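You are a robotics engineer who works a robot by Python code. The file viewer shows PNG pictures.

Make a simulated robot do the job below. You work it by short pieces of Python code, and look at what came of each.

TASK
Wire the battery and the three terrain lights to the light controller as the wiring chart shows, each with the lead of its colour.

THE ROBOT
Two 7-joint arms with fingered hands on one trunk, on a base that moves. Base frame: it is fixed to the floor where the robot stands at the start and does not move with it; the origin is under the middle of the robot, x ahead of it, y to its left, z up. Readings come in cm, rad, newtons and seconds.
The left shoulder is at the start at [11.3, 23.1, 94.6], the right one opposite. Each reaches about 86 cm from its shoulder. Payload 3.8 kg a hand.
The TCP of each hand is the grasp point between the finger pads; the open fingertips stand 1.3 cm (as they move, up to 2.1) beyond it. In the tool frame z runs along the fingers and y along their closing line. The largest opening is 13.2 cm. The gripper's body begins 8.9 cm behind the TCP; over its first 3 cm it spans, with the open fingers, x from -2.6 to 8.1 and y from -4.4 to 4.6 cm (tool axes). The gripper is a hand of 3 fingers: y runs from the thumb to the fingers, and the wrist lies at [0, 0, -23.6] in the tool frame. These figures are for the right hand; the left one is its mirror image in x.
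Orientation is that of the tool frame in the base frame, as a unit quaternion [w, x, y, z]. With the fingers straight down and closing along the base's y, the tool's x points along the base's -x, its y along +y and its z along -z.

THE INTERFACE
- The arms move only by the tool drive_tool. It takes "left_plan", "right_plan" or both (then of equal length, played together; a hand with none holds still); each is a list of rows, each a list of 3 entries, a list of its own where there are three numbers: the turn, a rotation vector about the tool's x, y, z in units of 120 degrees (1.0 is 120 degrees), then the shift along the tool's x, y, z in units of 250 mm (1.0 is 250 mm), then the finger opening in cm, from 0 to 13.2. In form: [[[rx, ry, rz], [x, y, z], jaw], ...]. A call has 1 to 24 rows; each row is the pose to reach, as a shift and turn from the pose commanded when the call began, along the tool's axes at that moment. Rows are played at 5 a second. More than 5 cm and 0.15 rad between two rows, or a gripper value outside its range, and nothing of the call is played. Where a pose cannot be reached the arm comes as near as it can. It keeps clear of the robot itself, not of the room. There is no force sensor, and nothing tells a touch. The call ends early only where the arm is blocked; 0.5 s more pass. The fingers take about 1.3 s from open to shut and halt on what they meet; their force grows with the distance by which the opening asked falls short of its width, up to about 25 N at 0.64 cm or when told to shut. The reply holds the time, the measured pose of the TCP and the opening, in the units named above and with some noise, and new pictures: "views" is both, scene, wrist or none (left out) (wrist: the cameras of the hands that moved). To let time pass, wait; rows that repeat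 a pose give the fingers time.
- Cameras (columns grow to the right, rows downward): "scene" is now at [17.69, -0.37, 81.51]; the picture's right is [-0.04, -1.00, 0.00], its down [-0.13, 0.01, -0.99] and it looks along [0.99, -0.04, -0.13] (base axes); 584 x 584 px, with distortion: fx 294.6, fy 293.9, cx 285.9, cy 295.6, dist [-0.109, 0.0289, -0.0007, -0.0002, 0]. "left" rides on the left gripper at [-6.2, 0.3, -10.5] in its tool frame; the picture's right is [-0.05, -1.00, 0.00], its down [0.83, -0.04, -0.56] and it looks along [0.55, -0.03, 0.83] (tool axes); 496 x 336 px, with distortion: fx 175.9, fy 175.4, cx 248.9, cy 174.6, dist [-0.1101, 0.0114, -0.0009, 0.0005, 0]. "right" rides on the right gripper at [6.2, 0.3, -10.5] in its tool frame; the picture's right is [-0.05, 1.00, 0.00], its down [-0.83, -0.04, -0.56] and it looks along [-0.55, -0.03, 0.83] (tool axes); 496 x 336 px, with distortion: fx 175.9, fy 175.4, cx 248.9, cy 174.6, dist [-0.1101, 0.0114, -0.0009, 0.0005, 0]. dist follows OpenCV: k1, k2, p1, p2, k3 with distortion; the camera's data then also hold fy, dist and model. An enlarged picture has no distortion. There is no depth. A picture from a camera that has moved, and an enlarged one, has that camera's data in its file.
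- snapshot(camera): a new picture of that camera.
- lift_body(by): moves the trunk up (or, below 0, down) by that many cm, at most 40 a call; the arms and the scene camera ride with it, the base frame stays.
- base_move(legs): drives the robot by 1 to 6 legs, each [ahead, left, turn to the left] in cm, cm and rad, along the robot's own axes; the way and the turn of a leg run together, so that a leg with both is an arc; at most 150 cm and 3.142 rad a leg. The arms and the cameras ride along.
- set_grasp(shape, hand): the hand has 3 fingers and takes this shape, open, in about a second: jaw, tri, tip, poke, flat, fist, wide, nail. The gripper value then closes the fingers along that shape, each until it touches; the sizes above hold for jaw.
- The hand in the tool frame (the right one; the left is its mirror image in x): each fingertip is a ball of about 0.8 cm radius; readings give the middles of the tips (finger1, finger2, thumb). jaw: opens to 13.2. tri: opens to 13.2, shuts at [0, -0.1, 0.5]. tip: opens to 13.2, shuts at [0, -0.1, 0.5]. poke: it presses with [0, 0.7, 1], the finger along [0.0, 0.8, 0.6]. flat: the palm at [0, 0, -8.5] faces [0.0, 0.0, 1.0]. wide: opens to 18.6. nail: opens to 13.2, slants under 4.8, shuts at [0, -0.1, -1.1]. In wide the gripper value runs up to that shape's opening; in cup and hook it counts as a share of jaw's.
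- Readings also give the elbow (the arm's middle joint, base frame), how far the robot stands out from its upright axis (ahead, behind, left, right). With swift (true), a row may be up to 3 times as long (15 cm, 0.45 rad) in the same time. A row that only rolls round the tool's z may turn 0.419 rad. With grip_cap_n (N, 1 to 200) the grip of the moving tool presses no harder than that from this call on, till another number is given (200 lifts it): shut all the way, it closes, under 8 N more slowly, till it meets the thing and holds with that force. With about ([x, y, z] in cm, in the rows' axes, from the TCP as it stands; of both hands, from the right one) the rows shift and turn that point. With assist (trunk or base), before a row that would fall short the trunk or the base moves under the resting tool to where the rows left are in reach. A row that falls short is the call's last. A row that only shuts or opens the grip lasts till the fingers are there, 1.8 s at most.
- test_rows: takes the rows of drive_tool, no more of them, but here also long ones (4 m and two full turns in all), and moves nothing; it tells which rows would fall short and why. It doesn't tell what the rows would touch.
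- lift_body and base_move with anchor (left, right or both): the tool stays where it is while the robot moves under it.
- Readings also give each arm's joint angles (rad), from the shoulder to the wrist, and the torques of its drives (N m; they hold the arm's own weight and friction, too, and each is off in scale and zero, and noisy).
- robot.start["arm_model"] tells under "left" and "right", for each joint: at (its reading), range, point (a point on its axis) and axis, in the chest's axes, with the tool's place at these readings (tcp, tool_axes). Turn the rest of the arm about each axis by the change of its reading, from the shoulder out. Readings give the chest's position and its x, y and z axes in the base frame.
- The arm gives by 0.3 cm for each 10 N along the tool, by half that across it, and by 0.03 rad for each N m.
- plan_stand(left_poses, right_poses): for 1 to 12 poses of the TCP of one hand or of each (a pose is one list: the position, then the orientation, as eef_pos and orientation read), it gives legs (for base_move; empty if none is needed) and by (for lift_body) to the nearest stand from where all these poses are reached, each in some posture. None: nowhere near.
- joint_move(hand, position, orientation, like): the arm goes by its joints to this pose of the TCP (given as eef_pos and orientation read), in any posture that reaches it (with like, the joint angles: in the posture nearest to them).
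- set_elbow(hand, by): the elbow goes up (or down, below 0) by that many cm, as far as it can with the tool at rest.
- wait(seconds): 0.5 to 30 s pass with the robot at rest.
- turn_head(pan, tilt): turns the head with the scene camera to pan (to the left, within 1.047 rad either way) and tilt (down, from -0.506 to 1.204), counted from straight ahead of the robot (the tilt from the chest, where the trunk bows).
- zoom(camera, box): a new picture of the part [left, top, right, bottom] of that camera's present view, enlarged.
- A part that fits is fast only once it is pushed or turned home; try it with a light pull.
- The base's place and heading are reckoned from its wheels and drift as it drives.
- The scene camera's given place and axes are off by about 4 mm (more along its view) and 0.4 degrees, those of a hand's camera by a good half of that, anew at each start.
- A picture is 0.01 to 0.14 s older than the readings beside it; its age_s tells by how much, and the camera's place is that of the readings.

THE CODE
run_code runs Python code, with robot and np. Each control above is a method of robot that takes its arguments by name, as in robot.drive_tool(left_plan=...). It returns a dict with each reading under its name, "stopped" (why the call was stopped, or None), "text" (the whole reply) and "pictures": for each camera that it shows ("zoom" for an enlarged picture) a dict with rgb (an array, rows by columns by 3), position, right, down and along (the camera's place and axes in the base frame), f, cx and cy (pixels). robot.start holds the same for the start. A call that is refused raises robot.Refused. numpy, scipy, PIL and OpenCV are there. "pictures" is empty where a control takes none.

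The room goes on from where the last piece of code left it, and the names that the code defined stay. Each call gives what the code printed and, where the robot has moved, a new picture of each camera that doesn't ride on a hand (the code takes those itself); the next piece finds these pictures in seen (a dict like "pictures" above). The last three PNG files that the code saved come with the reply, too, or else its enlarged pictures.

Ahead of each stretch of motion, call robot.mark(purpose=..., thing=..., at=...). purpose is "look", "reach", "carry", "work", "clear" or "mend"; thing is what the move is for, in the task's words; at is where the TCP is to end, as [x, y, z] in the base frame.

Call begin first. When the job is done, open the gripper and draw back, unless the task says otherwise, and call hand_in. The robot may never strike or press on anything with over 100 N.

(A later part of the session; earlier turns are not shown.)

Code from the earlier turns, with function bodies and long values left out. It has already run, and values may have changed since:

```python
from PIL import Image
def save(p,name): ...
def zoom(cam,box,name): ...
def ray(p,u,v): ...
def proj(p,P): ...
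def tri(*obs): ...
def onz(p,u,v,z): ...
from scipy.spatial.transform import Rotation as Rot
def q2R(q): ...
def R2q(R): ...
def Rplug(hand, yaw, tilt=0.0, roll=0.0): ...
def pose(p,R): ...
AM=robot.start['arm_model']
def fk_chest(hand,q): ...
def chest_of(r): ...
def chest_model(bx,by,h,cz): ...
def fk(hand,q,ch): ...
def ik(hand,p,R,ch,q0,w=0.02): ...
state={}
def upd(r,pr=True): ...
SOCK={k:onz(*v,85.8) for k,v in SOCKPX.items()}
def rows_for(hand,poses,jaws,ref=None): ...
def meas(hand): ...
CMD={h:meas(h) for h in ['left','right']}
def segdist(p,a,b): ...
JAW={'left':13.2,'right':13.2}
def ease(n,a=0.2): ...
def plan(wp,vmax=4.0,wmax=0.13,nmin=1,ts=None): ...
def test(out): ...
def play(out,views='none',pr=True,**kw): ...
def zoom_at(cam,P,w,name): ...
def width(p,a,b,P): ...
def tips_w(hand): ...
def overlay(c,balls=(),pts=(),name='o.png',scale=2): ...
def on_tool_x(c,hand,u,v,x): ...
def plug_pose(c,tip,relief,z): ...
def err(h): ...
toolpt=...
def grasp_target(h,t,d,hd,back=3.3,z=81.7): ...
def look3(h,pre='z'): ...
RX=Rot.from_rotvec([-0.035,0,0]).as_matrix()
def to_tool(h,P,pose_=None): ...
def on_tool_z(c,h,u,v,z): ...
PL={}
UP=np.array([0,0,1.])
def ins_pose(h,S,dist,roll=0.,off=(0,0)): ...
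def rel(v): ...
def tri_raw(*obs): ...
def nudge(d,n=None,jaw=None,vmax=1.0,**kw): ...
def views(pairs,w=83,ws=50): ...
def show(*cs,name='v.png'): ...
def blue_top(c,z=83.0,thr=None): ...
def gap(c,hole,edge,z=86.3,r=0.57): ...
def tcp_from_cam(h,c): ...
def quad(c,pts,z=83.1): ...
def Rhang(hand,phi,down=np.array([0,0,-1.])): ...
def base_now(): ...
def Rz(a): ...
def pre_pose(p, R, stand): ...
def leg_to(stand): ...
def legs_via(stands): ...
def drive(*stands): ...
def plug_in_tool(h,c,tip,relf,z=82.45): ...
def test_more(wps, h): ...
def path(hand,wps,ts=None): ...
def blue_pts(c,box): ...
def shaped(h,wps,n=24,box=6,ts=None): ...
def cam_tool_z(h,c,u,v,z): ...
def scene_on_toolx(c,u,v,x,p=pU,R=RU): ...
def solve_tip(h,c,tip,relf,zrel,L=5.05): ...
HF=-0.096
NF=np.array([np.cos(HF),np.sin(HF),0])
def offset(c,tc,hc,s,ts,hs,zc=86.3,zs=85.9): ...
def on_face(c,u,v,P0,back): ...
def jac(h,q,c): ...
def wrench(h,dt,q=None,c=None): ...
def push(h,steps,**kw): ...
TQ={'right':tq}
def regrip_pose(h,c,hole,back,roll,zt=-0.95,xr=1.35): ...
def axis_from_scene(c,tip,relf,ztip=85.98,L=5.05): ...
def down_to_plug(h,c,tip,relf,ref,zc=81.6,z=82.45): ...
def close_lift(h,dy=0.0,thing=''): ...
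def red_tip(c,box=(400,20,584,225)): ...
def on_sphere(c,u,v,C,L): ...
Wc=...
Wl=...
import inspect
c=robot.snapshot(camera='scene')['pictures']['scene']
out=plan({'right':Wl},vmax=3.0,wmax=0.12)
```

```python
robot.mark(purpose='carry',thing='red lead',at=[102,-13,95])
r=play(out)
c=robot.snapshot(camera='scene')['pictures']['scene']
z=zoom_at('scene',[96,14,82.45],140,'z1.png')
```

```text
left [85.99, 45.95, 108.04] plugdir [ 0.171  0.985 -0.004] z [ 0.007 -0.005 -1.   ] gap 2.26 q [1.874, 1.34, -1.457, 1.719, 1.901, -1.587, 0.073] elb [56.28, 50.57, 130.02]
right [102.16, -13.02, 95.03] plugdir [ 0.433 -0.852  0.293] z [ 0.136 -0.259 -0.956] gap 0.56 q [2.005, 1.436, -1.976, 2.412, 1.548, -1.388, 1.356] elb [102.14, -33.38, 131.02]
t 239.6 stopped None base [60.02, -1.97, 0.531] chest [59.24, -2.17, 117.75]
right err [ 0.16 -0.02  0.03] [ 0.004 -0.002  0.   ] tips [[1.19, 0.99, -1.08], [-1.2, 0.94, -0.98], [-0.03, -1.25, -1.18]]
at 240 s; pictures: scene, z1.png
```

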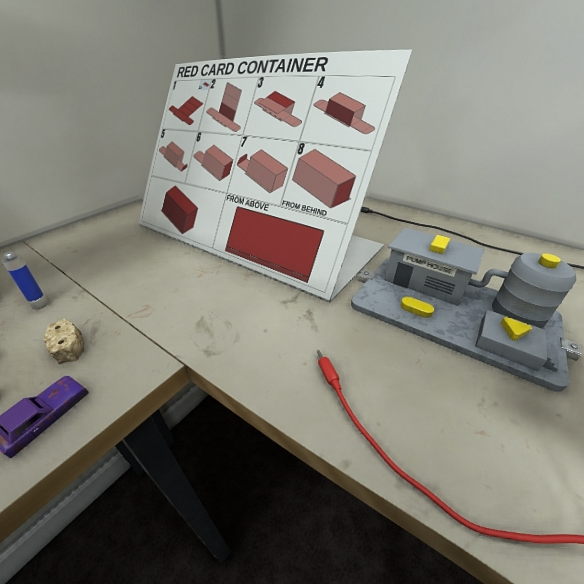

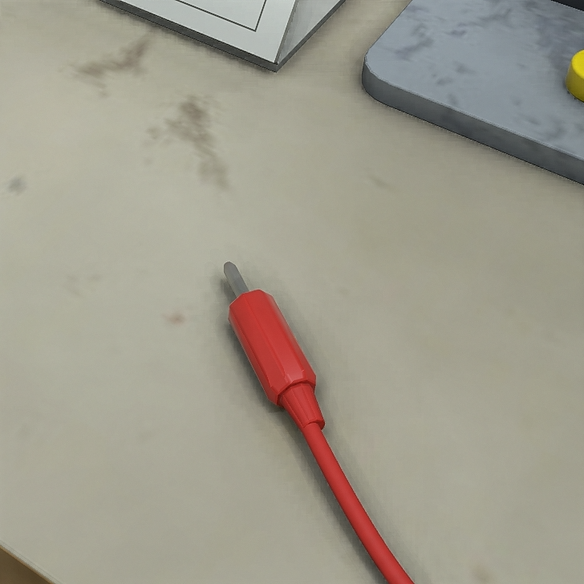

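```python
a,d,hd,Ln=plug_pose(z,(228,263),(314,427),82.45); print(a,d,hd,Ln)
Rg=Rplug('left',hd)@RX
g=a-Rg@np.array([3.5,-0.37,-0.85]); print(g)
pa=np.array([g[0],g[1],83.6])
W=[(np.array([g[0]-2,g[1]+7,95.]),Rplug('left',hd+0.1)@RX,2.3),(pa+[0,0,3.5],Rg,2.3),(pa,Rg,2.3)]
out=plan({'left':W},vmax=3.5,wmax=0.12); test(out)
print(RX, CMD['left'][1])
```

```text
[95.88 15.49 82.45] [0.676 0.737 0.   ] 0.8283516701207218 4.940161940665502
[93.808 12.641 81.613]
18 rows: every row is in reach
left fingertips at the last pose, as now bent (base frame): [[94.4, 10.4, 84.7], [96.0, 12.2, 84.7], [92.2, 14.0, 84.6]]
[[ 1.    -0.     0.   ]
 [ 0.     0.999  0.035]
 [-0.    -0.035  0.999]] [[ 0.17   0.985  0.   ]
 [ 0.985 -0.17   0.   ]
 [ 0.     0.    -1.   ]]
at 240 s; pictures: scene
```

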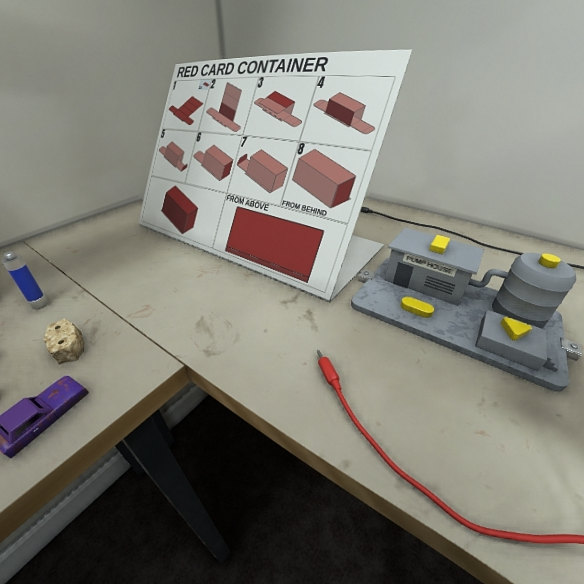

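```python
robot.mark(purpose='reach',thing='red lead, second plug',at=[float(g[0]),float(g[1]),81.6])
r=play(out)
c=zoom_at('left',a-d*2.3,124,'z1.png')
```

```text
left [93.75, 12.28, 83.5] plugdir [ 0.672  0.741 -0.002] z [ 0.024 -0.024 -0.999] gap 2.26 q [1.688, 0.436, -1.639, 1.742, 1.48, -1.18, 0.401] elb [78.62, 36.91, 117.81]
right [102.16, -13.04, 95.02] plugdir [ 0.433 -0.852  0.293] z [ 0.136 -0.259 -0.956] gap 0.51 q [2.005, 1.438, -1.977, 2.412, 1.548, -1.388, 1.354] elb [102.14, -33.38, 131.02]
t 243.7 stopped None base [60.02, -1.97, 0.531] chest [59.24, -2.16, 117.75]
left err [-0.06 -0.36 -0.1 ] [-0.001  0.002  0.006] tips [[-1.21, 2.01, -1.04], [1.16, 1.89, -1.09], [0.0, -2.08, -1.17]]
at 244 s; pictures: scene, z1.png
```

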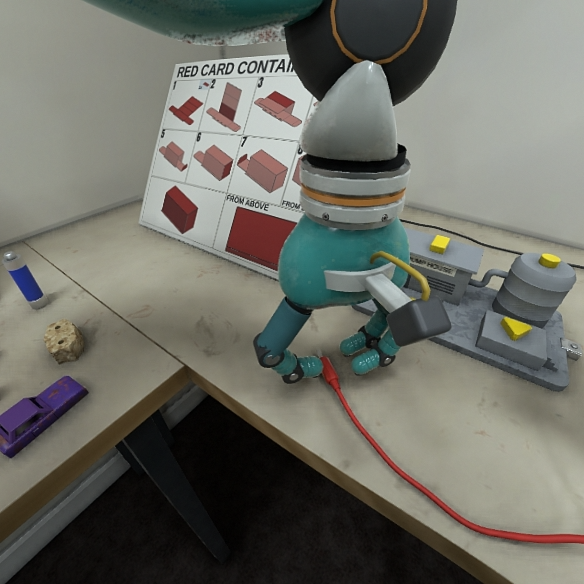

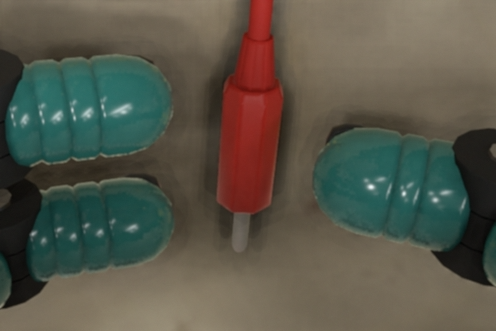

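```python
f=down_to_plug('left',c,(239,251),(259,36),(3.5,-0.37),81.5)
cr=zoom_at('right',toolpt('right',[-1,0,-0.7]),124,'z1.png'); print(state['right_finger_gap'])
```

```text
in tool [ 3.508 -0.452  0.864] [-1.517 -0.499  0.871] 5.0243606558446885 0.8248143576112227
shift [-0.039  0.038 -1.721]
[93.61 12.58 81.73] [-0.159 -0.099  0.18 ] cam [93.564 12.574 81.555] F [ 0.65 -0.89 -4.97] [[-1.21, 2.01, -1.04], [1.16, 1.89, -1.09], [-0.08, -1.98, -1.32]]
0.54
at 245 s; pictures: scene, z2.png, z1.png
```

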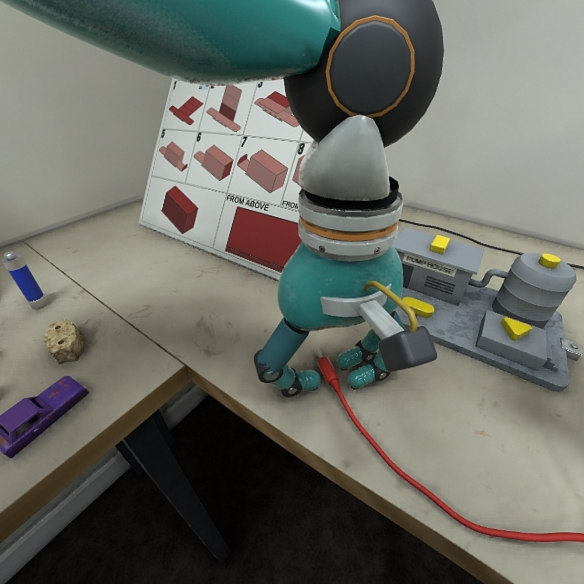

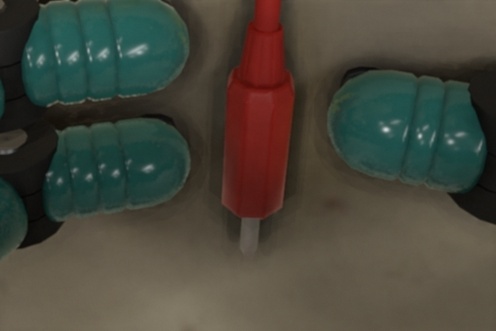

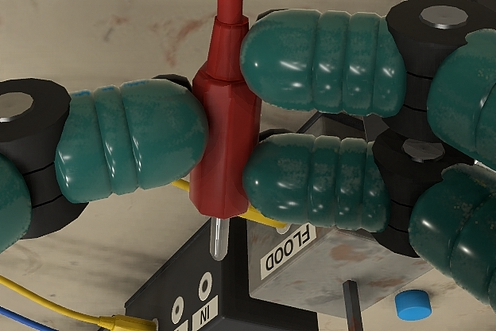

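```python
c=close_lift('left',0.0,'red lead, second plug')
```

```text
closed 0.91
lifted 0.57 [[-1.28, 0.88, -1.1], [1.16, 0.86, -1.09], [0.02, -1.42, -1.34]]
at 247 s; pictures: scene, z2.png
```

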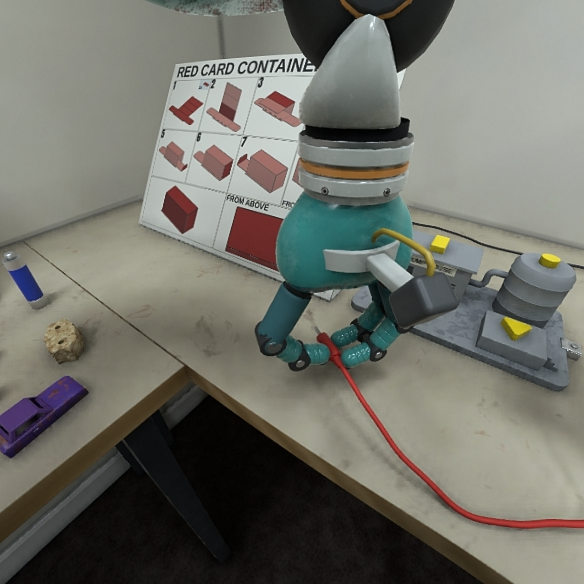

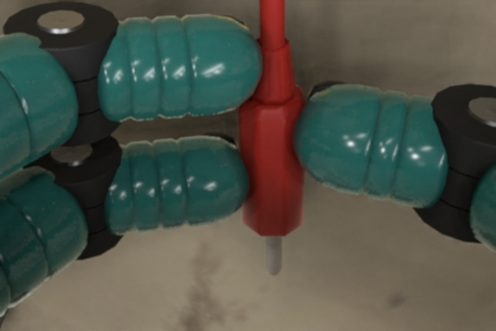

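```python
standI=(58,-50,-0.09)
pr_,Rr_=pre_pose([99,-63,104],Rplug('right',HF),standI); pl_,Rl_=pre_pose([99,-40,106],Rplug('left',HF),standI)
print(pr_,pl_)
W={'right':[(np.array([101.5,-4,102.]),Rplug('right',-0.4,0.15),0),(pr_,Rr_,0)],'left':[(np.array([92.5,16,95.]),Rplug('left',0.72),0),(pl_,Rl_,0)]}
out=plan(W,vmax=3.0,wmax=0.12); test(out)
print([round(float(np.linalg.norm(a[0]-b[0])),1) for a,b in zip(out['left'],out['right'])])
ch=chest_model(*standI,117.7)
for roll in [0,-0.15,0.15]:
    R=Rplug('right',HF,0,roll); p=np.array([106.5,-66.6,85.3])
    for q0 in [np.array(state['right_joint angles']),np.array([1.7,0.6,-1.6,1.7,1.5,-1.2,0.4])]:
        q,e1,e2=ik('right',p,R,ch,q0); pts=fk('right',q,ch)[2]
        C=np.array([93.5,-80.6,109.6]); dm=min(np.linalg.norm(pts[i]+(pts[i+1]-pts[i])*t-C) for i in range(len(pts)-1) for t in np.linspace(0,1,20))
        print(roll,q.round(2),e1,e2,'elbow',pts[3].round(1),'wrist',pts[5].round(1),'dist to chart corner',round(dm,1))
```

```text
[100.929  11.313 104.   ] [ 87.547  30.019 106.   ]
18 rows: every row is in reach
left fingertips at the last pose, as now bent (base frame): [[86.9, 28.6, 107.0], [89.0, 29.8, 107.0], [86.8, 31.2, 107.2]]
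right fingertips at the last pose, as now bent (base frame): [[99.5, 11.5, 105.1], [101.6, 12.7, 105.1], [101.6, 10.2, 105.2]]
[28.7, 28.2, 27.5, 26.7, 25.8, 25.1, 24.3, 23.6, 23.0, 22.5, 22.3, 22.2, 22.2, 22.3, 22.6, 22.9, 23.0, 23.1]
0 [ 1.69  0.79 -1.71  1.54  1.68 -1.15 -0.5 ] 0.0 0.0 elbow [ 88.8 -87.5 120.9] wrist [106.5 -66.6 108.9] dist to chart corner 7.8
0 [ 1.61  0.79 -1.59  1.54  1.61 -1.23 -0.49] 0.0 0.0 elbow [ 88.5 -88.3 118.8] wrist [106.5 -66.6 108.9] dist to chart corner 6.5
-0.15 [ 1.74  0.69 -1.76  1.49  1.66 -1.25 -0.44] 0.0 0.0 elbow [ 90.1 -84.4 121.3] wrist [106.8 -63.1 108.7] dist to chart corner 9.0
-0.15 [ 1.67  0.7  -1.65  1.49  1.58 -1.33 -0.43] 0.0 0.0 elbow [ 89.8 -85.2 119.4] wrist [106.8 -63.1 108.7] dist to chart corner 7.5
0.15 [ 1.63  0.87 -1.65  1.58  1.73 -1.05 -0.58] 0.0 0.0 elbow [ 87.3 -90.4 119.9] wrist [106.2 -70.1 108.7] dist to chart corner 6.6
0.15 [ 1.54  0.88 -1.52  1.58  1.65 -1.13 -0.57] 0.0 0.0 elbow [ 86.9 -91.1 117.8] wrist [106.2 -70.1 108.7] dist to chart corner 5.6
at 247 s; pictures: scene
```

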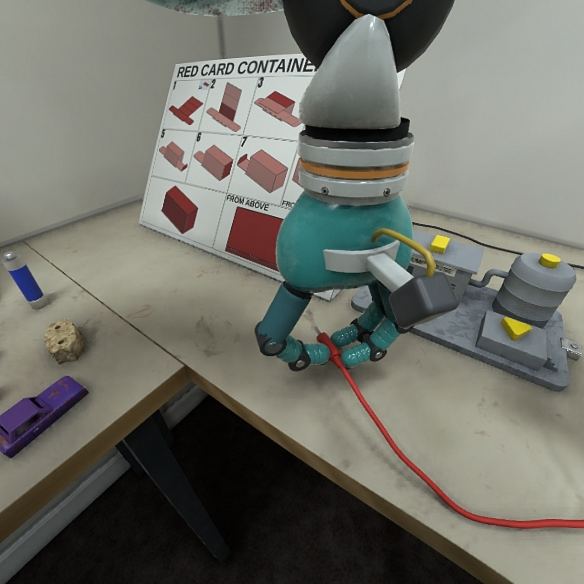

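```python
C=np.array([93.5,-80.6,109.6])
print(np.array(AM['right']['range']).round(2).tolist())
for st in [(57,-45,-0.09),(56.5,-41,-0.09),(56.5,-41,-0.25),(56.5,-45,0.05),(56.5,-41,0.05),(56,-37,-0.09)]:
    ch=chest_model(*st,117.7)
    for roll in [0,-0.15]:
        R=Rplug('right',HF,0,roll); p=np.array([106.5,-66.6,85.3])
        q,e1,e2=ik('right',p,R,ch,np.array([1.7,0.6,-1.6,1.7,1.5,-1.2,0.4])); pts=fk('right',q,ch)[2]
        dm=min(np.linalg.norm(pts[i]+(pts[i+1]-pts[i])*t-C) for i in range(len(pts)-1) for t in np.linspace(0,1,20))
        print(st,roll,q.round(2),e1,e2,'elbow',pts[3].round(1),'d',round(dm,1))
    q,e1,e2=ik('left',np.array([109,-41.3,85.3]),Rplug('left',HF,0,-0.35),ch,np.array(state['left_joint angles'])); print('   left',q.round(2),e1,e2,fk('left',q,ch)[2][3].round(1))
```

```text
[[-1.15, 2.97], [-0.4, 2.57], [-2.57, 2.57], [0.03, 2.51], [-2.86, 2.86], [-2.01, 2.01], [-3.0, 3.0]]
(57, -45, -0.09) 0 [ 1.58  0.88 -1.59  1.52  1.62 -1.22 -0.61] 0.0 0.0 elbow [ 86.  -86.  118.9] d 5.9
(57, -45, -0.09) -0.15 [ 1.64  0.8  -1.66  1.48  1.58 -1.31 -0.54] 0.0 0.0 elbow [ 87.6 -83.1 119.7] d 7.5
   left [ 1.44  0.84 -1.39  1.48  1.72 -1.06 -0.71] 0.0 0.0 [ 92.6  -9.9 114.7]
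(56.5, -41, -0.09) 0 [ 1.56  0.95 -1.58  1.49  1.64 -1.22 -0.71] 0.0 0.0 elbow [ 84.2 -83.9 119. ] d 6.1
(56.5, -41, -0.09) -0.15 [ 1.63  0.87 -1.66  1.47  1.58 -1.3  -0.62] 0.0 0.0 elbow [ 85.9 -81.3 119.8] d 7.9
   left [ 1.46  0.73 -1.39  1.4   1.71 -1.07 -0.68] 0.0 0.0 [ 93.2  -9.3 114.2]
(56.5, -41, -0.25) 0 [ 1.59  0.7  -1.54  1.28  1.64 -1.27 -0.83] 0.0 0.0 elbow [ 81.9 -81.4 117.5] d 5.9
(56.5, -41, -0.25) -0.15 [ 1.65  0.62 -1.63  1.25  1.59 -1.34 -0.75] 0.0 0.0 elbow [ 83.3 -78.9 118.3] d 8.0
   left [ 1.42  0.97 -1.43  1.59  1.7  -0.98 -0.57] 0.0 0.0 [ 96.2  -8.  116. ]
(56.5, -45, 0.05) 0 [ 1.56  1.08 -1.62  1.66  1.62 -1.18 -0.54] 0.0 0.0 elbow [ 87.8 -87.  120.2] d 7.0
(56.5, -45, 0.05) -0.15 [ 1.62  0.99 -1.69  1.62  1.58 -1.28 -0.46] 0.0 0.0 elbow [ 89.5 -84.2 120.8] d 8.4
   left [ 1.48  0.61 -1.36  1.27  1.73 -1.14 -0.84] 0.0 0.0 [ 89.5 -12.1 113.4]
(56.5, -41, 0.05) 0 [ 1.53  1.16 -1.62  1.66  1.63 -1.16 -0.63] 0.0 0.0 elbow [ 86.2 -85.2 120.6] d 7.0
(56.5, -41, 0.05) -0.15 [ 1.6   1.08 -1.7   1.64  1.57 -1.26 -0.53] 0.0 0.0 elbow [ 88.  -82.7 121.2] d 8.6
   left [ 1.51  0.51 -1.36  1.2   1.72 -1.13 -0.8 ] 0.0 0.0 [ 90.3 -11.3 113.2]
(56, -37, -0.09) 0 [ 1.53  1.01 -1.57  1.45  1.65 -1.22 -0.82] 0.0 0.0 elbow [ 82.5 -81.4 119. ] d 6.7
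(56, -37, -0.09) -0.15 [ 1.6   0.93 -1.66  1.44  1.59 -1.28 -0.72] 0.0 0.0 elbow [ 84.2 -79.1 119.9] d 8.7
   left [ 1.49  0.61 -1.38  1.29  1.7  -1.08 -0.67] 0.0 0.0 [ 93.4  -9.  113.8]
at 247 s; pictures: none, as the robot has not moved
```

```python
for st in [(58,-50,-0.09),(57,-45,-0.09)]:
    ch=chest_model(*st,117.7)
    for roll in [0,-0.12]:
        R=Rplug('right',HF,0,roll); p=np.array([106.5,-66.6,85.3])
        for q3 in [-1.6,-1.9,-2.2,-2.45]:
            q,e1,e2=ik('right',p,R,ch,np.array([1.7+(-1.6-q3)*0.6,0.8,q3,1.55,1.6,-1.2,-0.5])); pts=fk('right',q,ch)[2]
            dm=min(np.linalg.norm(pts[i]+(pts[i+1]-pts[i])*t-C) for i in range(len(pts)-1) for t in np.linspace(0,1,20))
            print(st,roll,q.round(2),e1,e2,'elbow',pts[3].round(1),'d',round(dm,1))
```

```text
(58, -50, -0.09) 0 [ 1.64  0.79 -1.63  1.54  1.63 -1.2  -0.49] 0.0 0.0 elbow [ 88.6 -88.1 119.4] d 6.9
(58, -50, -0.09) 0 [ 1.75  0.78 -1.8   1.54  1.74 -1.09 -0.51] 0.0 0.0 elbow [ 89.  -86.8 122.4] d 8.7
(58, -50, -0.09) 0 [ 1.85  0.75 -1.96  1.54  1.86 -0.98 -0.54] 0.0 0.0 elbow [ 89.3 -85.2 124.8] d 10.3
(58, -50, -0.09) 0 [ 1.92  0.71 -2.07  1.54  1.95 -0.91 -0.57] 0.0 0.0 elbow [ 89.5 -83.9 126.4] d 11.3
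(58, -50, -0.09) -0.12 [ 1.68  0.72 -1.67  1.5   1.61 -1.29 -0.44] 0.0 0.0 elbow [ 89.7 -85.7 119.8] d 7.7
(58, -50, -0.09) -0.12 [ 1.79  0.7  -1.84  1.5   1.72 -1.17 -0.46] 0.0 0.0 elbow [ 90.  -84.3 122.7] d 9.8
(58, -50, -0.09) -0.12 [ 1.88  0.66 -1.99  1.5   1.84 -1.07 -0.48] 0.0 0.0 elbow [ 90.2 -82.6 125.1] d 11.7
(58, -50, -0.09) -0.12 [ 1.95  0.63 -2.1   1.49  1.93 -0.99 -0.51] 0.0 0.0 elbow [ 90.2 -81.1 126.6] d 12.9
(57, -45, -0.09) 0 [ 1.61  0.88 -1.63  1.52  1.65 -1.2  -0.61] 0.0 0.0 elbow [ 86.1 -85.7 119.6] d 6.4
(57, -45, -0.09) 0 [ 1.73  0.87 -1.81  1.52  1.76 -1.08 -0.63] 0.0 0.0 elbow [ 86.7 -84.5 122.4] d 8.4
(57, -45, -0.09) 0 [ 1.83  0.84 -1.97  1.51  1.87 -0.98 -0.66] 0.0 0.0 elbow [ 87.1 -83.  124.7] d 10.0
(57, -45, -0.09) 0 [ 1.9   0.8  -2.09  1.51  1.96 -0.91 -0.69] 0.0 0.0 elbow [ 87.4 -81.7 126.3] d 11.2
(57, -45, -0.09) -0.12 [ 1.65  0.81 -1.67  1.49  1.61 -1.27 -0.55] 0.0 0.0 elbow [ 87.4 -83.6 120. ] d 7.5
(57, -45, -0.09) -0.12 [ 1.77  0.79 -1.85  1.49  1.72 -1.16 -0.56] 0.0 0.0 elbow [ 87.8 -82.2 122.8] d 9.8
(57, -45, -0.09) -0.12 [ 1.86  0.76 -2.01  1.49  1.84 -1.06 -0.59] 0.0 0.0 elbow [ 88.1 -80.5 125.1] d 11.7
(57, -45, -0.09) -0.12 [ 1.93  0.72 -2.12  1.48  1.93 -0.98 -0.62] 0.0 0.0 elbow [ 88.3 -79.1 126.6] d 13.0
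at 247 s; pictures: none, as the robot has not moved
```

```python
robot.mark(purpose='carry',thing='red lead',at=[float(x) for x in pr_])
r=play(out)
a1=zoom_at('left',toolpt('left',[1,0,-0.7]),124,'t.png'); a2=zoom_at('right',toolpt('right',[-1,0,-0.7]),124,'t.png'); show(a1,a2)
```

```text
left [87.63, 30.05, 105.98] plugdir [0.862 0.507 0.001] z [-0.001  0.002 -1.   ] gap 0.56 q [1.89, 1.1, -1.365, 1.979, 1.894, -1.534, -0.293] elb [63.68, 48.43, 129.5]
right [100.99, 11.08, 104.03] plugdir [0.865 0.502 0.002] z [ 0.001  0.002 -1.   ] gap 0.47 q [2.058, 0.967, -1.63, 1.868, 1.957, -1.351, -0.323] elb [104.02, -18.26, 133.05]
t 251.3 stopped None base [60.02, -1.97, 0.531] chest [59.13, -2.22, 117.81]
right err [ 0.06 -0.23  0.03] [ 0.002 -0.001  0.001] tips [[1.19, 0.86, -1.13], [-1.23, 0.88, -1.04], [-0.03, -1.25, -1.18]]
left err [ 0.08  0.03 -0.02] [0.002 0.001 0.007] tips [[-1.28, 0.88, -1.1], [1.16, 0.86, -1.09], [0.02, -1.42, -1.34]]
at 251 s; pictures: scene, t.png, v.png
```

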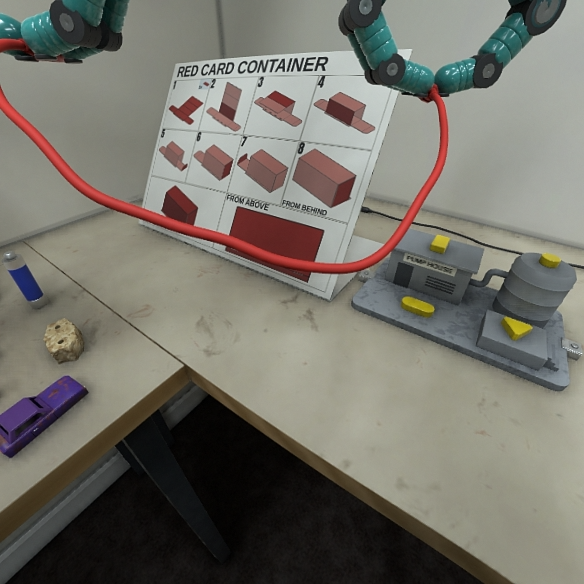

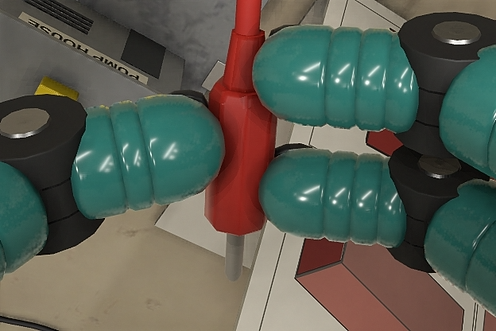

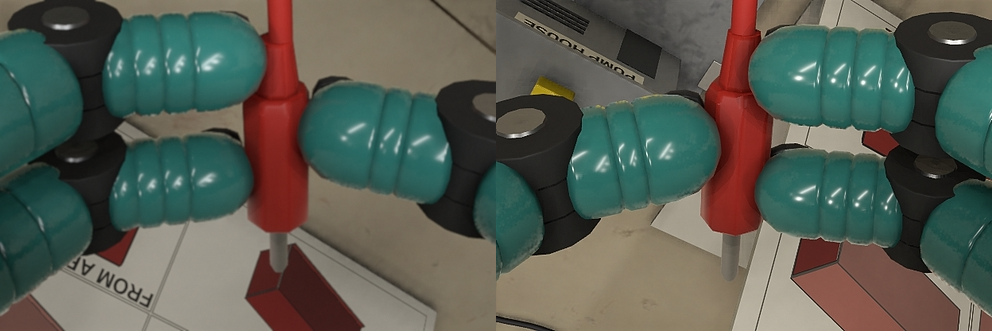

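```python
robot.mark(purpose='carry',thing='red lead',at=[99,-63,104])
r=drive((55.5,-18,0.25),standI)
sc=r['pictures']['scene']
import os
a1=zoom_at('left',toolpt('left',[1,0,-0.7]),124,'t.png'); a2=zoom_at('right',toolpt('right',[-1,0,-0.7]),124,'t.png'); os.remove('t.png'); show(a1,a2)
zs=zoom_at('scene',[106,-53,85],260,'z1.png')
```

```text
left [99.04, -40.25, 105.93] plugdir [ 0.995 -0.098  0.002] z [ 0.002 -0.    -1.   ] gap 0.56 q [1.888, 1.098, -1.365, 1.977, 1.894, -1.534, -0.291] elb [90.47, -11.91, 129.55]
right [98.8, -63.47, 104.02] plugdir [ 0.994 -0.106  0.002] z [ 0.002 -0.    -1.   ] gap 0.38 q [2.059, 0.965, -1.628, 1.866, 1.957, -1.353, -0.321] elb [83.99, -88.91, 133.18]
t 256.2 stopped None base [57.86, -49.64, -0.098] chest [57.03, -49.58, 117.77]
at 256 s; pictures: scene, v.png, z1.png
```

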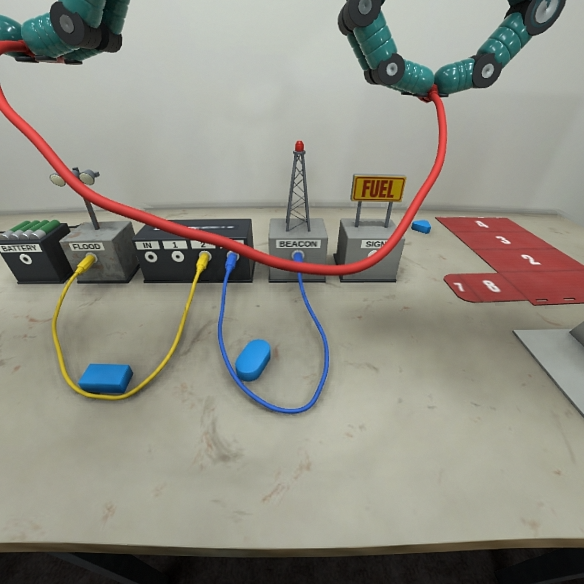

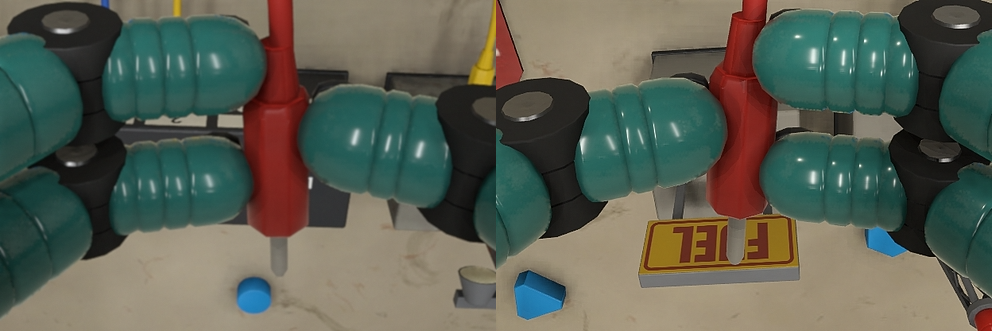

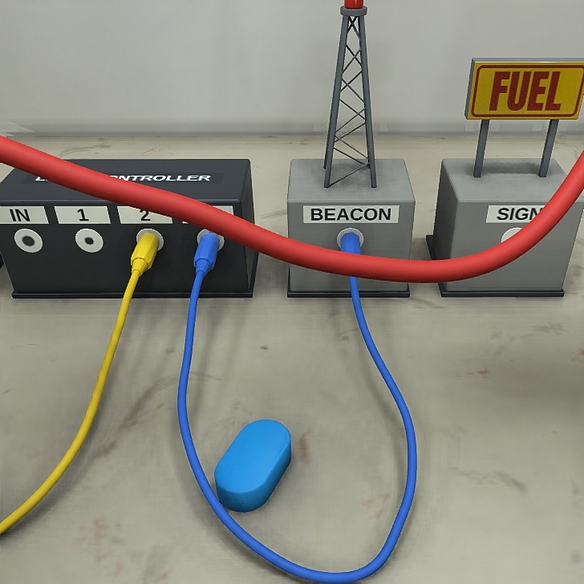

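```python
for zr in [-0.5,-0.7,-0.9]:
    print('R',zr,[x.round(3) for x in solve_tip('right',a2,(239,264),(252,17),zr)])
    print('L',zr,[x.round(3) for x in solve_tip('left',a1,(279,277),(281,44),zr)])
for nm,px in [('IN',(29,241)),('1',(89,241))]:
    print(nm,onz(zs,*px,85.85))
z2=zoom_at('scene',toolpt('right',[0,0,-0.7]),70,'z2.png')
z3=zoom_at('right',np.array([108.7,-66.8,86.3]),124,'z3.png')
z1=zoom_at('scene',[108.7,-66.8,86],50,'z1.png')
```

```text
R -0.5 [array([-3.484, -0.605, -1.103]), array([-0.987, -0.106, -0.119]), array([ 1.501, -0.068, -0.5  ])]
L -0.5 [array([ 3.85 , -0.761, -0.874]), array([ 0.995, -0.064, -0.074]), array([-1.176, -0.437, -0.5  ])]
R -0.7 [array([-3.403, -0.598, -1.181]), array([-0.99 , -0.106, -0.095]), array([ 1.595, -0.061, -0.7  ])]
L -0.7 [array([ 3.756, -0.751, -0.964]), array([ 0.997, -0.065, -0.052]), array([-1.276, -0.422, -0.7  ])]
R -0.9 [array([-3.319, -0.59 , -1.263]), array([-0.992, -0.106, -0.072]), array([ 1.689, -0.053, -0.9  ])]
L -0.9 [array([ 3.66 , -0.741, -1.056]), array([ 0.997, -0.066, -0.031]), array([-1.377, -0.407, -0.9  ])]
IN [111.93 -37.59  85.85]
1 [111.58 -41.14  85.85]
at 256 s; pictures: z2.png, z3.png, z1.png
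```

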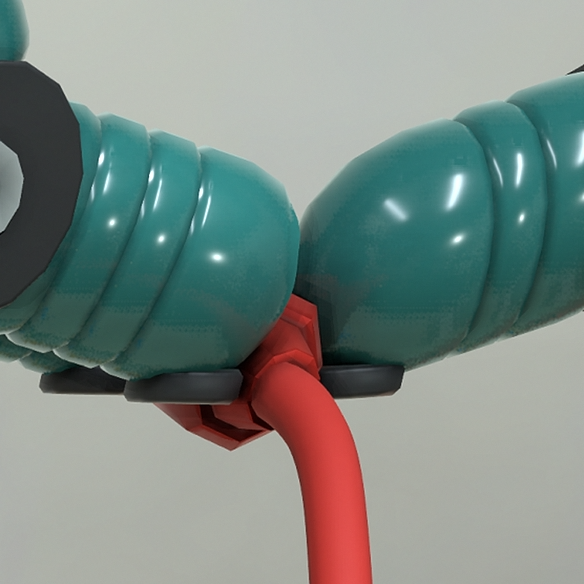

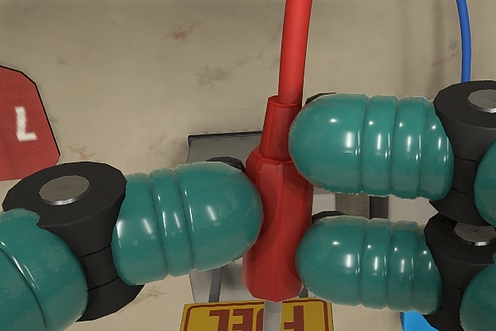

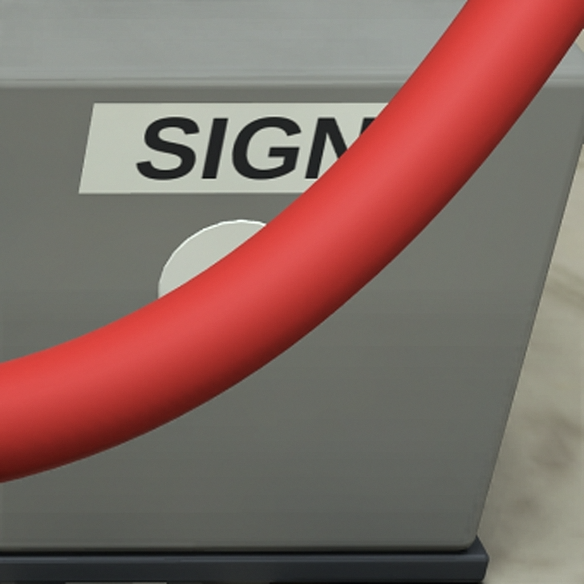

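```python
a_,d_,b_=solve_tip('right',a2,(239,264),(252,17),-0.5); PL['right']=(a_,d_)
a_,d_,b_=solve_tip('left',a1,(279,277),(281,44),-0.8); PL['left']=(a_,d_); print(PL)
SS=np.array([108.75,-66.6,86.3]); S1_=np.array([111.3,-41.35,86.3])
pI,RI=ins_pose('right',SS,2.2,-0.08); print(pI,RI)
W={'right':[(pI+np.array([-1.2,0.3,5]),RI,0),(pI,RI,0)],'left':[(np.array([98.7,-44,103.5]),Rplug('left',HF+0.1),0),(np.array([98.5,-45.5,101.5]),Rplug('left',HF+0.15),0)]}
out=plan(W,vmax=2.5,wmax=0.1); test(out)
ch=chest_of(state); q=np.array(state['right_joint angles'])
for p,R,j in out['right']:
    q,e1,e2=ik('right',p,R,ch,q); pts=fk('right',q,ch)[2]
    dm=min(np.linalg.norm(pts[i]+(pts[i+1]-pts[i])*t-C) for i in range(len(pts)-1) for t in np.linspace(0,1,20))
    print(p.round(1),q.round(2),pts[3].round(1),round(dm,1))
print(sc['position'])
```

```text
{'right': (array([-3.484, -0.605, -1.103]), array([-0.987, -0.106, -0.119])), 'left': (array([ 3.708, -0.746, -1.009]), array([ 0.997, -0.066, -0.041]))}
[102.958 -65.872  85.609] [[-0.992 -0.011 -0.127]
 [-0.001  0.997 -0.074]
 [ 0.128 -0.073 -0.989]]
10 rows: every row is in reach
left fingertips at the last pose, as now bent (base frame): [[97.2, -46.6, 102.6], [99.6, -46.5, 102.6], [98.3, -44.2, 102.8]]
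right fingertips at the last pose, as now bent (base frame): [[101.8, -64.8, 86.8], [104.1, -64.8, 86.5], [103.0, -67.0, 86.9]]
[ 98.9 -63.6 103.4] [ 2.05  0.96 -1.64  1.86  1.95 -1.35 -0.33] [ 84.2 -88.9 132.7] 21.2
[ 99.3 -64.  101.7] [ 2.02  0.94 -1.65  1.84  1.93 -1.34 -0.36] [ 84.8 -88.7 131.8] 19.8
[ 99.8 -64.4  99.4] [ 1.98  0.92 -1.67  1.81  1.91 -1.33 -0.4 ] [ 85.5 -88.4 130.5] 18.1
[100.3 -64.8  97.1] [ 1.94  0.89 -1.69  1.77  1.89 -1.32 -0.44] [ 86.2 -88.  129.2] 16.4
[100.8 -65.1  94.8] [ 1.9   0.85 -1.71  1.72  1.88 -1.31 -0.48] [ 87.  -87.4 127.8] 14.8
[101.3 -65.4  92.5] [ 1.86  0.82 -1.73  1.67  1.86 -1.3  -0.53] [ 87.7 -86.8 126.4] 13.2
[101.8 -65.6  90.2] [ 1.82  0.78 -1.75  1.61  1.85 -1.29 -0.57] [ 88.3 -86.1 124.9] 11.8
[102.4 -65.8  87.9] [ 1.78  0.75 -1.76  1.57  1.82 -1.26 -0.58] [ 88.7 -85.7 123.4] 10.3
[102.8 -65.9  86.2] [ 1.75  0.73 -1.77  1.53  1.81 -1.24 -0.6 ] [ 89.  -85.3 122.3] 9.2
[103.  -65.9  85.6] [ 1.74  0.72 -1.78  1.52  1.8  -1.24 -0.6 ] [ 89.1 -85.1 121.9] 8.9
[ 77.49 -51.71 104.49]
at 256 s; pictures: scene
```

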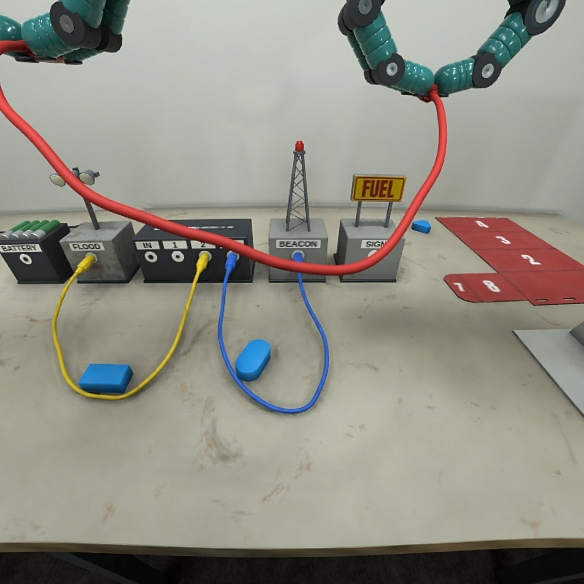

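```python
robot.mark(purpose='carry',thing='red lead, plug for SIGN',at=[float(x) for x in pI])
r=upd(robot.set_elbow(hand='right',by=4))
r=play(out)
q=np.array(state['right_joint angles']); pts=fk('right',q,chest_of(state))[2]
print('d',min(np.linalg.norm(pts[i]+(pts[i+1]-pts[i])*t-C) for i in range(len(pts)-1) for t in np.linspace(0,1,20)))
c,s=views([('right',SS-NF*1.0)],w=110,ws=70); show(c,s)
```

```text
left [98.89, -40.41, 106.02] plugdir [ 0.995 -0.098  0.002] z [ 0.002 -0.    -1.   ] gap 0.56 q [1.892, 1.1, -1.363, 1.979, 1.894, -1.536, -0.29] elb [90.54, -11.6, 129.69]
right [98.68, -63.56, 104.1] plugdir [ 0.994 -0.106  0.002] z [ 0.002 -0.    -1.   ] gap 0.38 q [2.236, 0.941, -1.857, 1.866, 2.075, -1.21, -0.391] elb [82.91, -87.43, 136.54]
t 257.2 stopped None base [57.86, -49.67, -0.098] chest [57.0, -49.68, 117.69]
left [98.26, -45.68, 101.66] plugdir [ 0.999  0.052 -0.   ] z [ 0.    -0.002 -1.   ] gap 0.56 q [1.857, 0.927, -1.415, 1.944, 1.81, -1.454, -0.026] elb [92.81, -16.25, 127.72]
right [102.88, -65.93, 85.63] plugdir [ 0.992 -0.003 -0.128] z [-0.128 -0.072 -0.989] gap 0.39 q [1.864, 0.686, -1.958, 1.529, 1.941, -1.11, -0.634] elb [89.16, -83.12, 124.99]
t 259.6 stopped None base [57.86, -49.67, -0.098] chest [56.97, -49.63, 117.69]
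right err [-0.08 -0.06  0.02] [ 0.001  0.    -0.004] tips [[1.19, 0.86, -1.13], [-1.29, 0.9, -0.99], [-0.03, -1.25, -1.18]]
left err [-0.24 -0.18  0.16] [-0.002 -0.    -0.002] tips [[-1.28, 0.88, -1.1], [1.16, 0.86, -1.09], [0.02, -1.42, -1.34]]
d 10.997238910633104
at 260 s; pictures: scene, v.png
```

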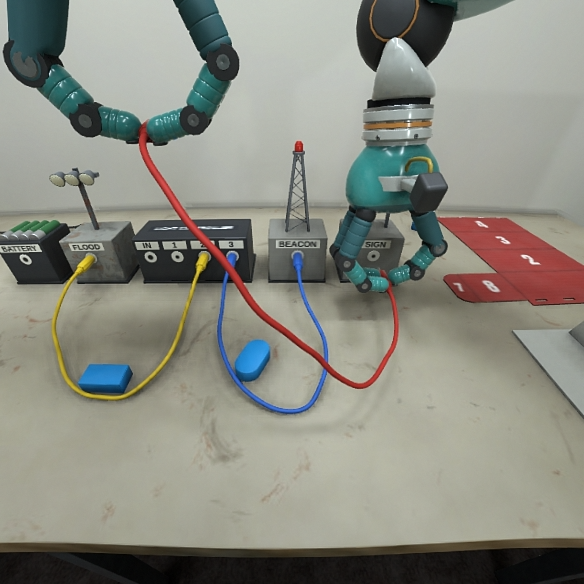

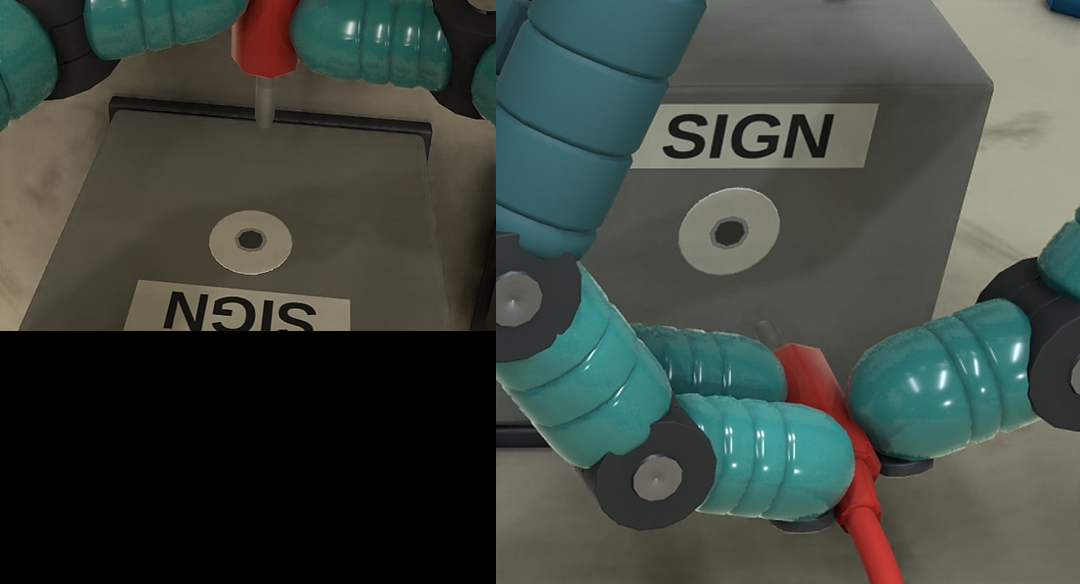

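```python
print(offset(c,(264,126),(250,239),s,(267,323),(234,232)))
print(axis_from_scene(s,(267,323),(364,519)))
cr=zoom_at('right',toolpt('right',[-1,0,-0.7]),124,'z1.png')
s2=zoom_at('scene',toolpt('right',[-1.5,0,-0.7]),50,'z2.png')
```

```text
same-height [ 2.74 -0.17  0.  ] hole [108.94 -66.55  86.3 ]
  same-height [ 2.75 -0.18  0.  ] hole [109.13 -66.39  85.9 ]
[ 2.73 -0.17  0.02]
[ 1.    -0.006 -0.034]
at 260 s; pictures: z1.png, z2.png
```

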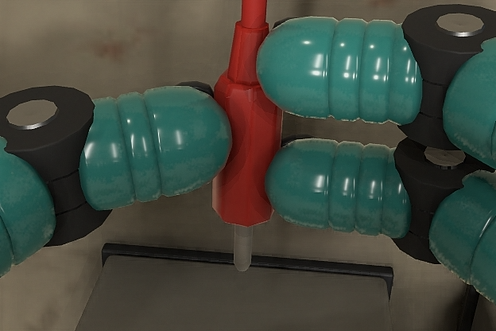

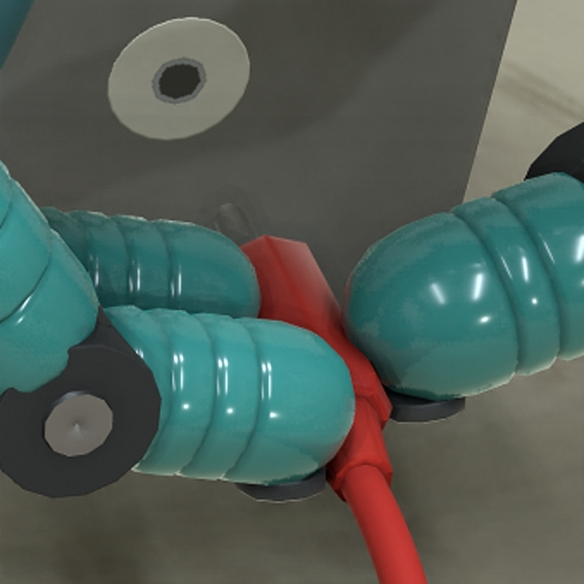

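```python
robot.mark(purpose='work',thing='red lead, plug into SIGN',at=[106.5,-66.4,85.7])
r=nudge({'right':(2.3,-0.17,0.08)},pr=False)
c,s=views([('right',SS+NF*0.2)],w=83,ws=50); show(c,s); print(meas('right')[0],rel(err('right')),state['right_finger_gap'])
```

```text
[105.09 -66.37  85.63] [-0.13 -0.12 -0.06] 0.39
at 261 s; pictures: scene, v.png
```

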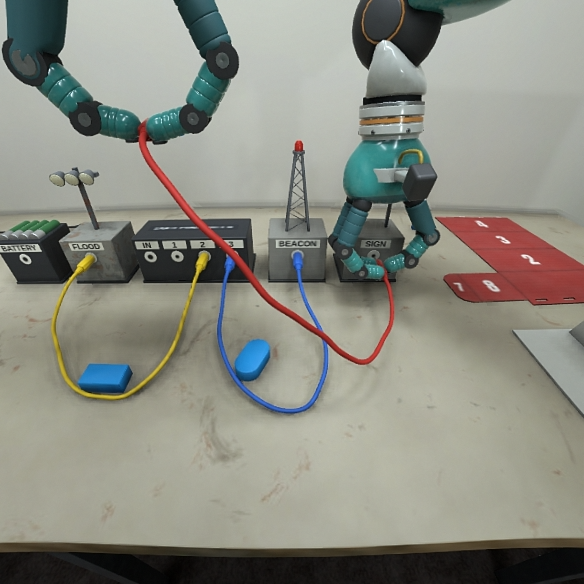

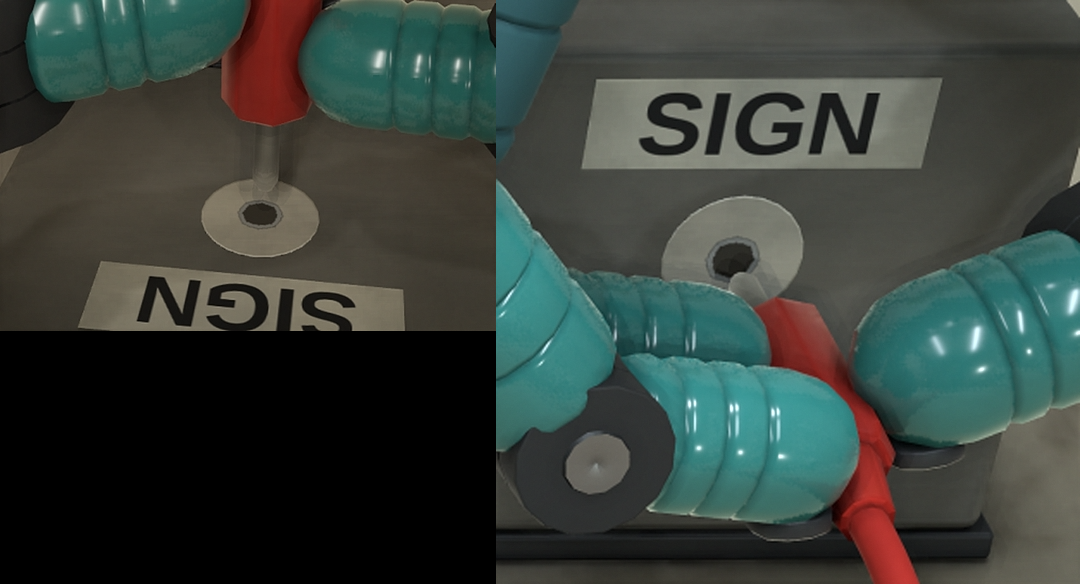

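```python
print(offset(c,(264,193),(260,214),s,(245,277),(236,260)))
```

```text
same-height [ 0.36 -0.04  0.  ] hole [109.01 -66.47  86.3 ]
  same-height [0.39 0.01 0.  ] hole [109.08 -66.36  85.9 ]
[ 0.39 -0.02 -0.02]
at 261 s; pictures: none, as the robot has not moved
```

```python
TQ['right']=np.array(state['right_joint torques'])
push('right',[(0.3,-0.02,0.06),(0.6,-0.02,0.06),(0.95,-0.02,0.06),(1.3,-0.02,0.06)])
c,s=views([('right',SS-NF*0.6)],w=110,ws=50); show(c,s)
```

```text
right [106.3 -66.4  85.8] err [-0.22 -0.02  0.05] F [ 3.08 -0.46  0.21] gap 0.37 None
at 262 s; pictures: scene, v.png
```

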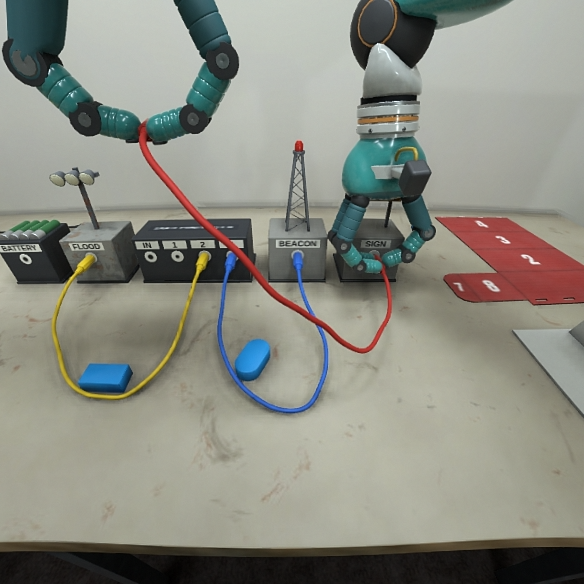

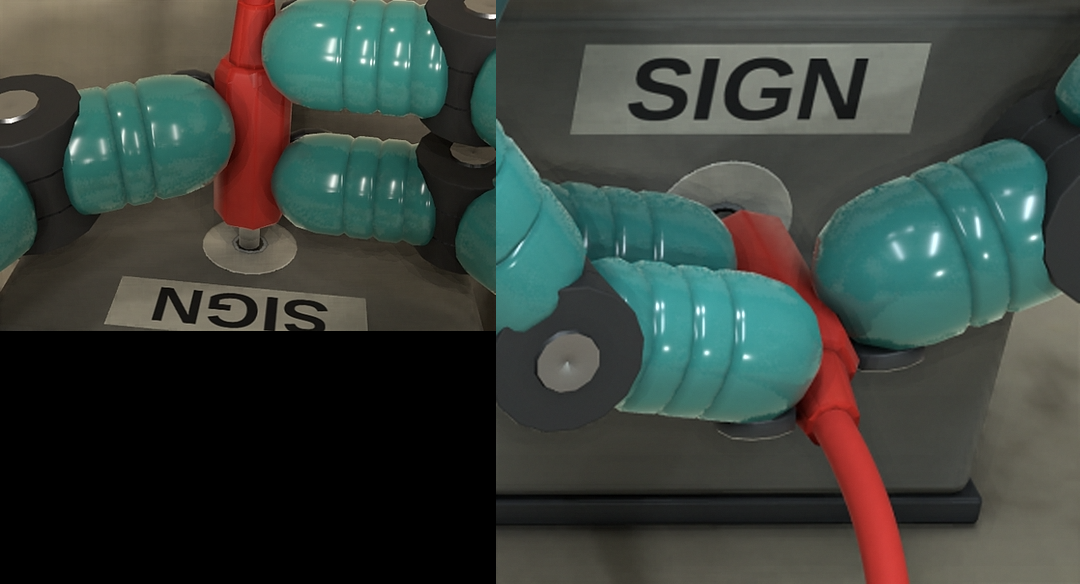

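```python
print(gap(c,(250,244),(250,228)))
g_,hole=gap(c,(250,244),(250,228))
print(rel(hole-onz(c,256,0,86.3)))
cr=zoom_at('right',toolpt('right',[-1,0,-0.7]),124,'z1.png')
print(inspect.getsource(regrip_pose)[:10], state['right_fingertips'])
```

```text
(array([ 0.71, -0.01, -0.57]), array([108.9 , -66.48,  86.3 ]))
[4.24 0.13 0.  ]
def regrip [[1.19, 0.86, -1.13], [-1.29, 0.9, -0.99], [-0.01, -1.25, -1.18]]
at 262 s; pictures: z1.png
```

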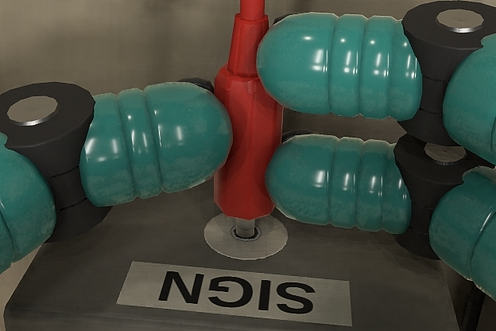

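```python
push('right',[(0.25,0,0)])
c=zoom_at('right',toolpt('right',[-1,0,-0.7]),124,'z1.png')
pg,Rg=regrip_pose('right',c,hole,4.12,-0.08,zt=-1.2); print(pg,CMD['right'][0],Rot.from_matrix(Rg@CMD['right'][1].T).as_rotvec())
p0,R0_=CMD['right']
play({'right':[(p0,R0_,1.9)]},pr=False)
r=play(plan({'right':[(pg,Rg,1.9)]},vmax=0.5,wmax=0.05),pr=False)
c=zoom_at('right',SS-NF*2.2,124,'z1.png'); s=zoom_at('scene',SS-NF*2.2-UP*0.4,60,'z2.png'); print(tcp_from_cam('right',c)[0],state['right_fingertips'])
```

```text
right [106.36 -66.35  85.67] err [-0.42  0.04 -0.08] F [ 5.37 -0.6   0.37] gap 0.35 None
[106.62  -66.29   85.176] [106.772 -66.43   85.749] [-0.007 -0.121 -0.012]
[106.332 -66.117  85.104] [[1.21, 1.87, -1.12], [-1.22, 1.69, -1.06], [-0.02, -1.92, -1.14]]
at 265 s; pictures: scene, z1.png, z2.png
```

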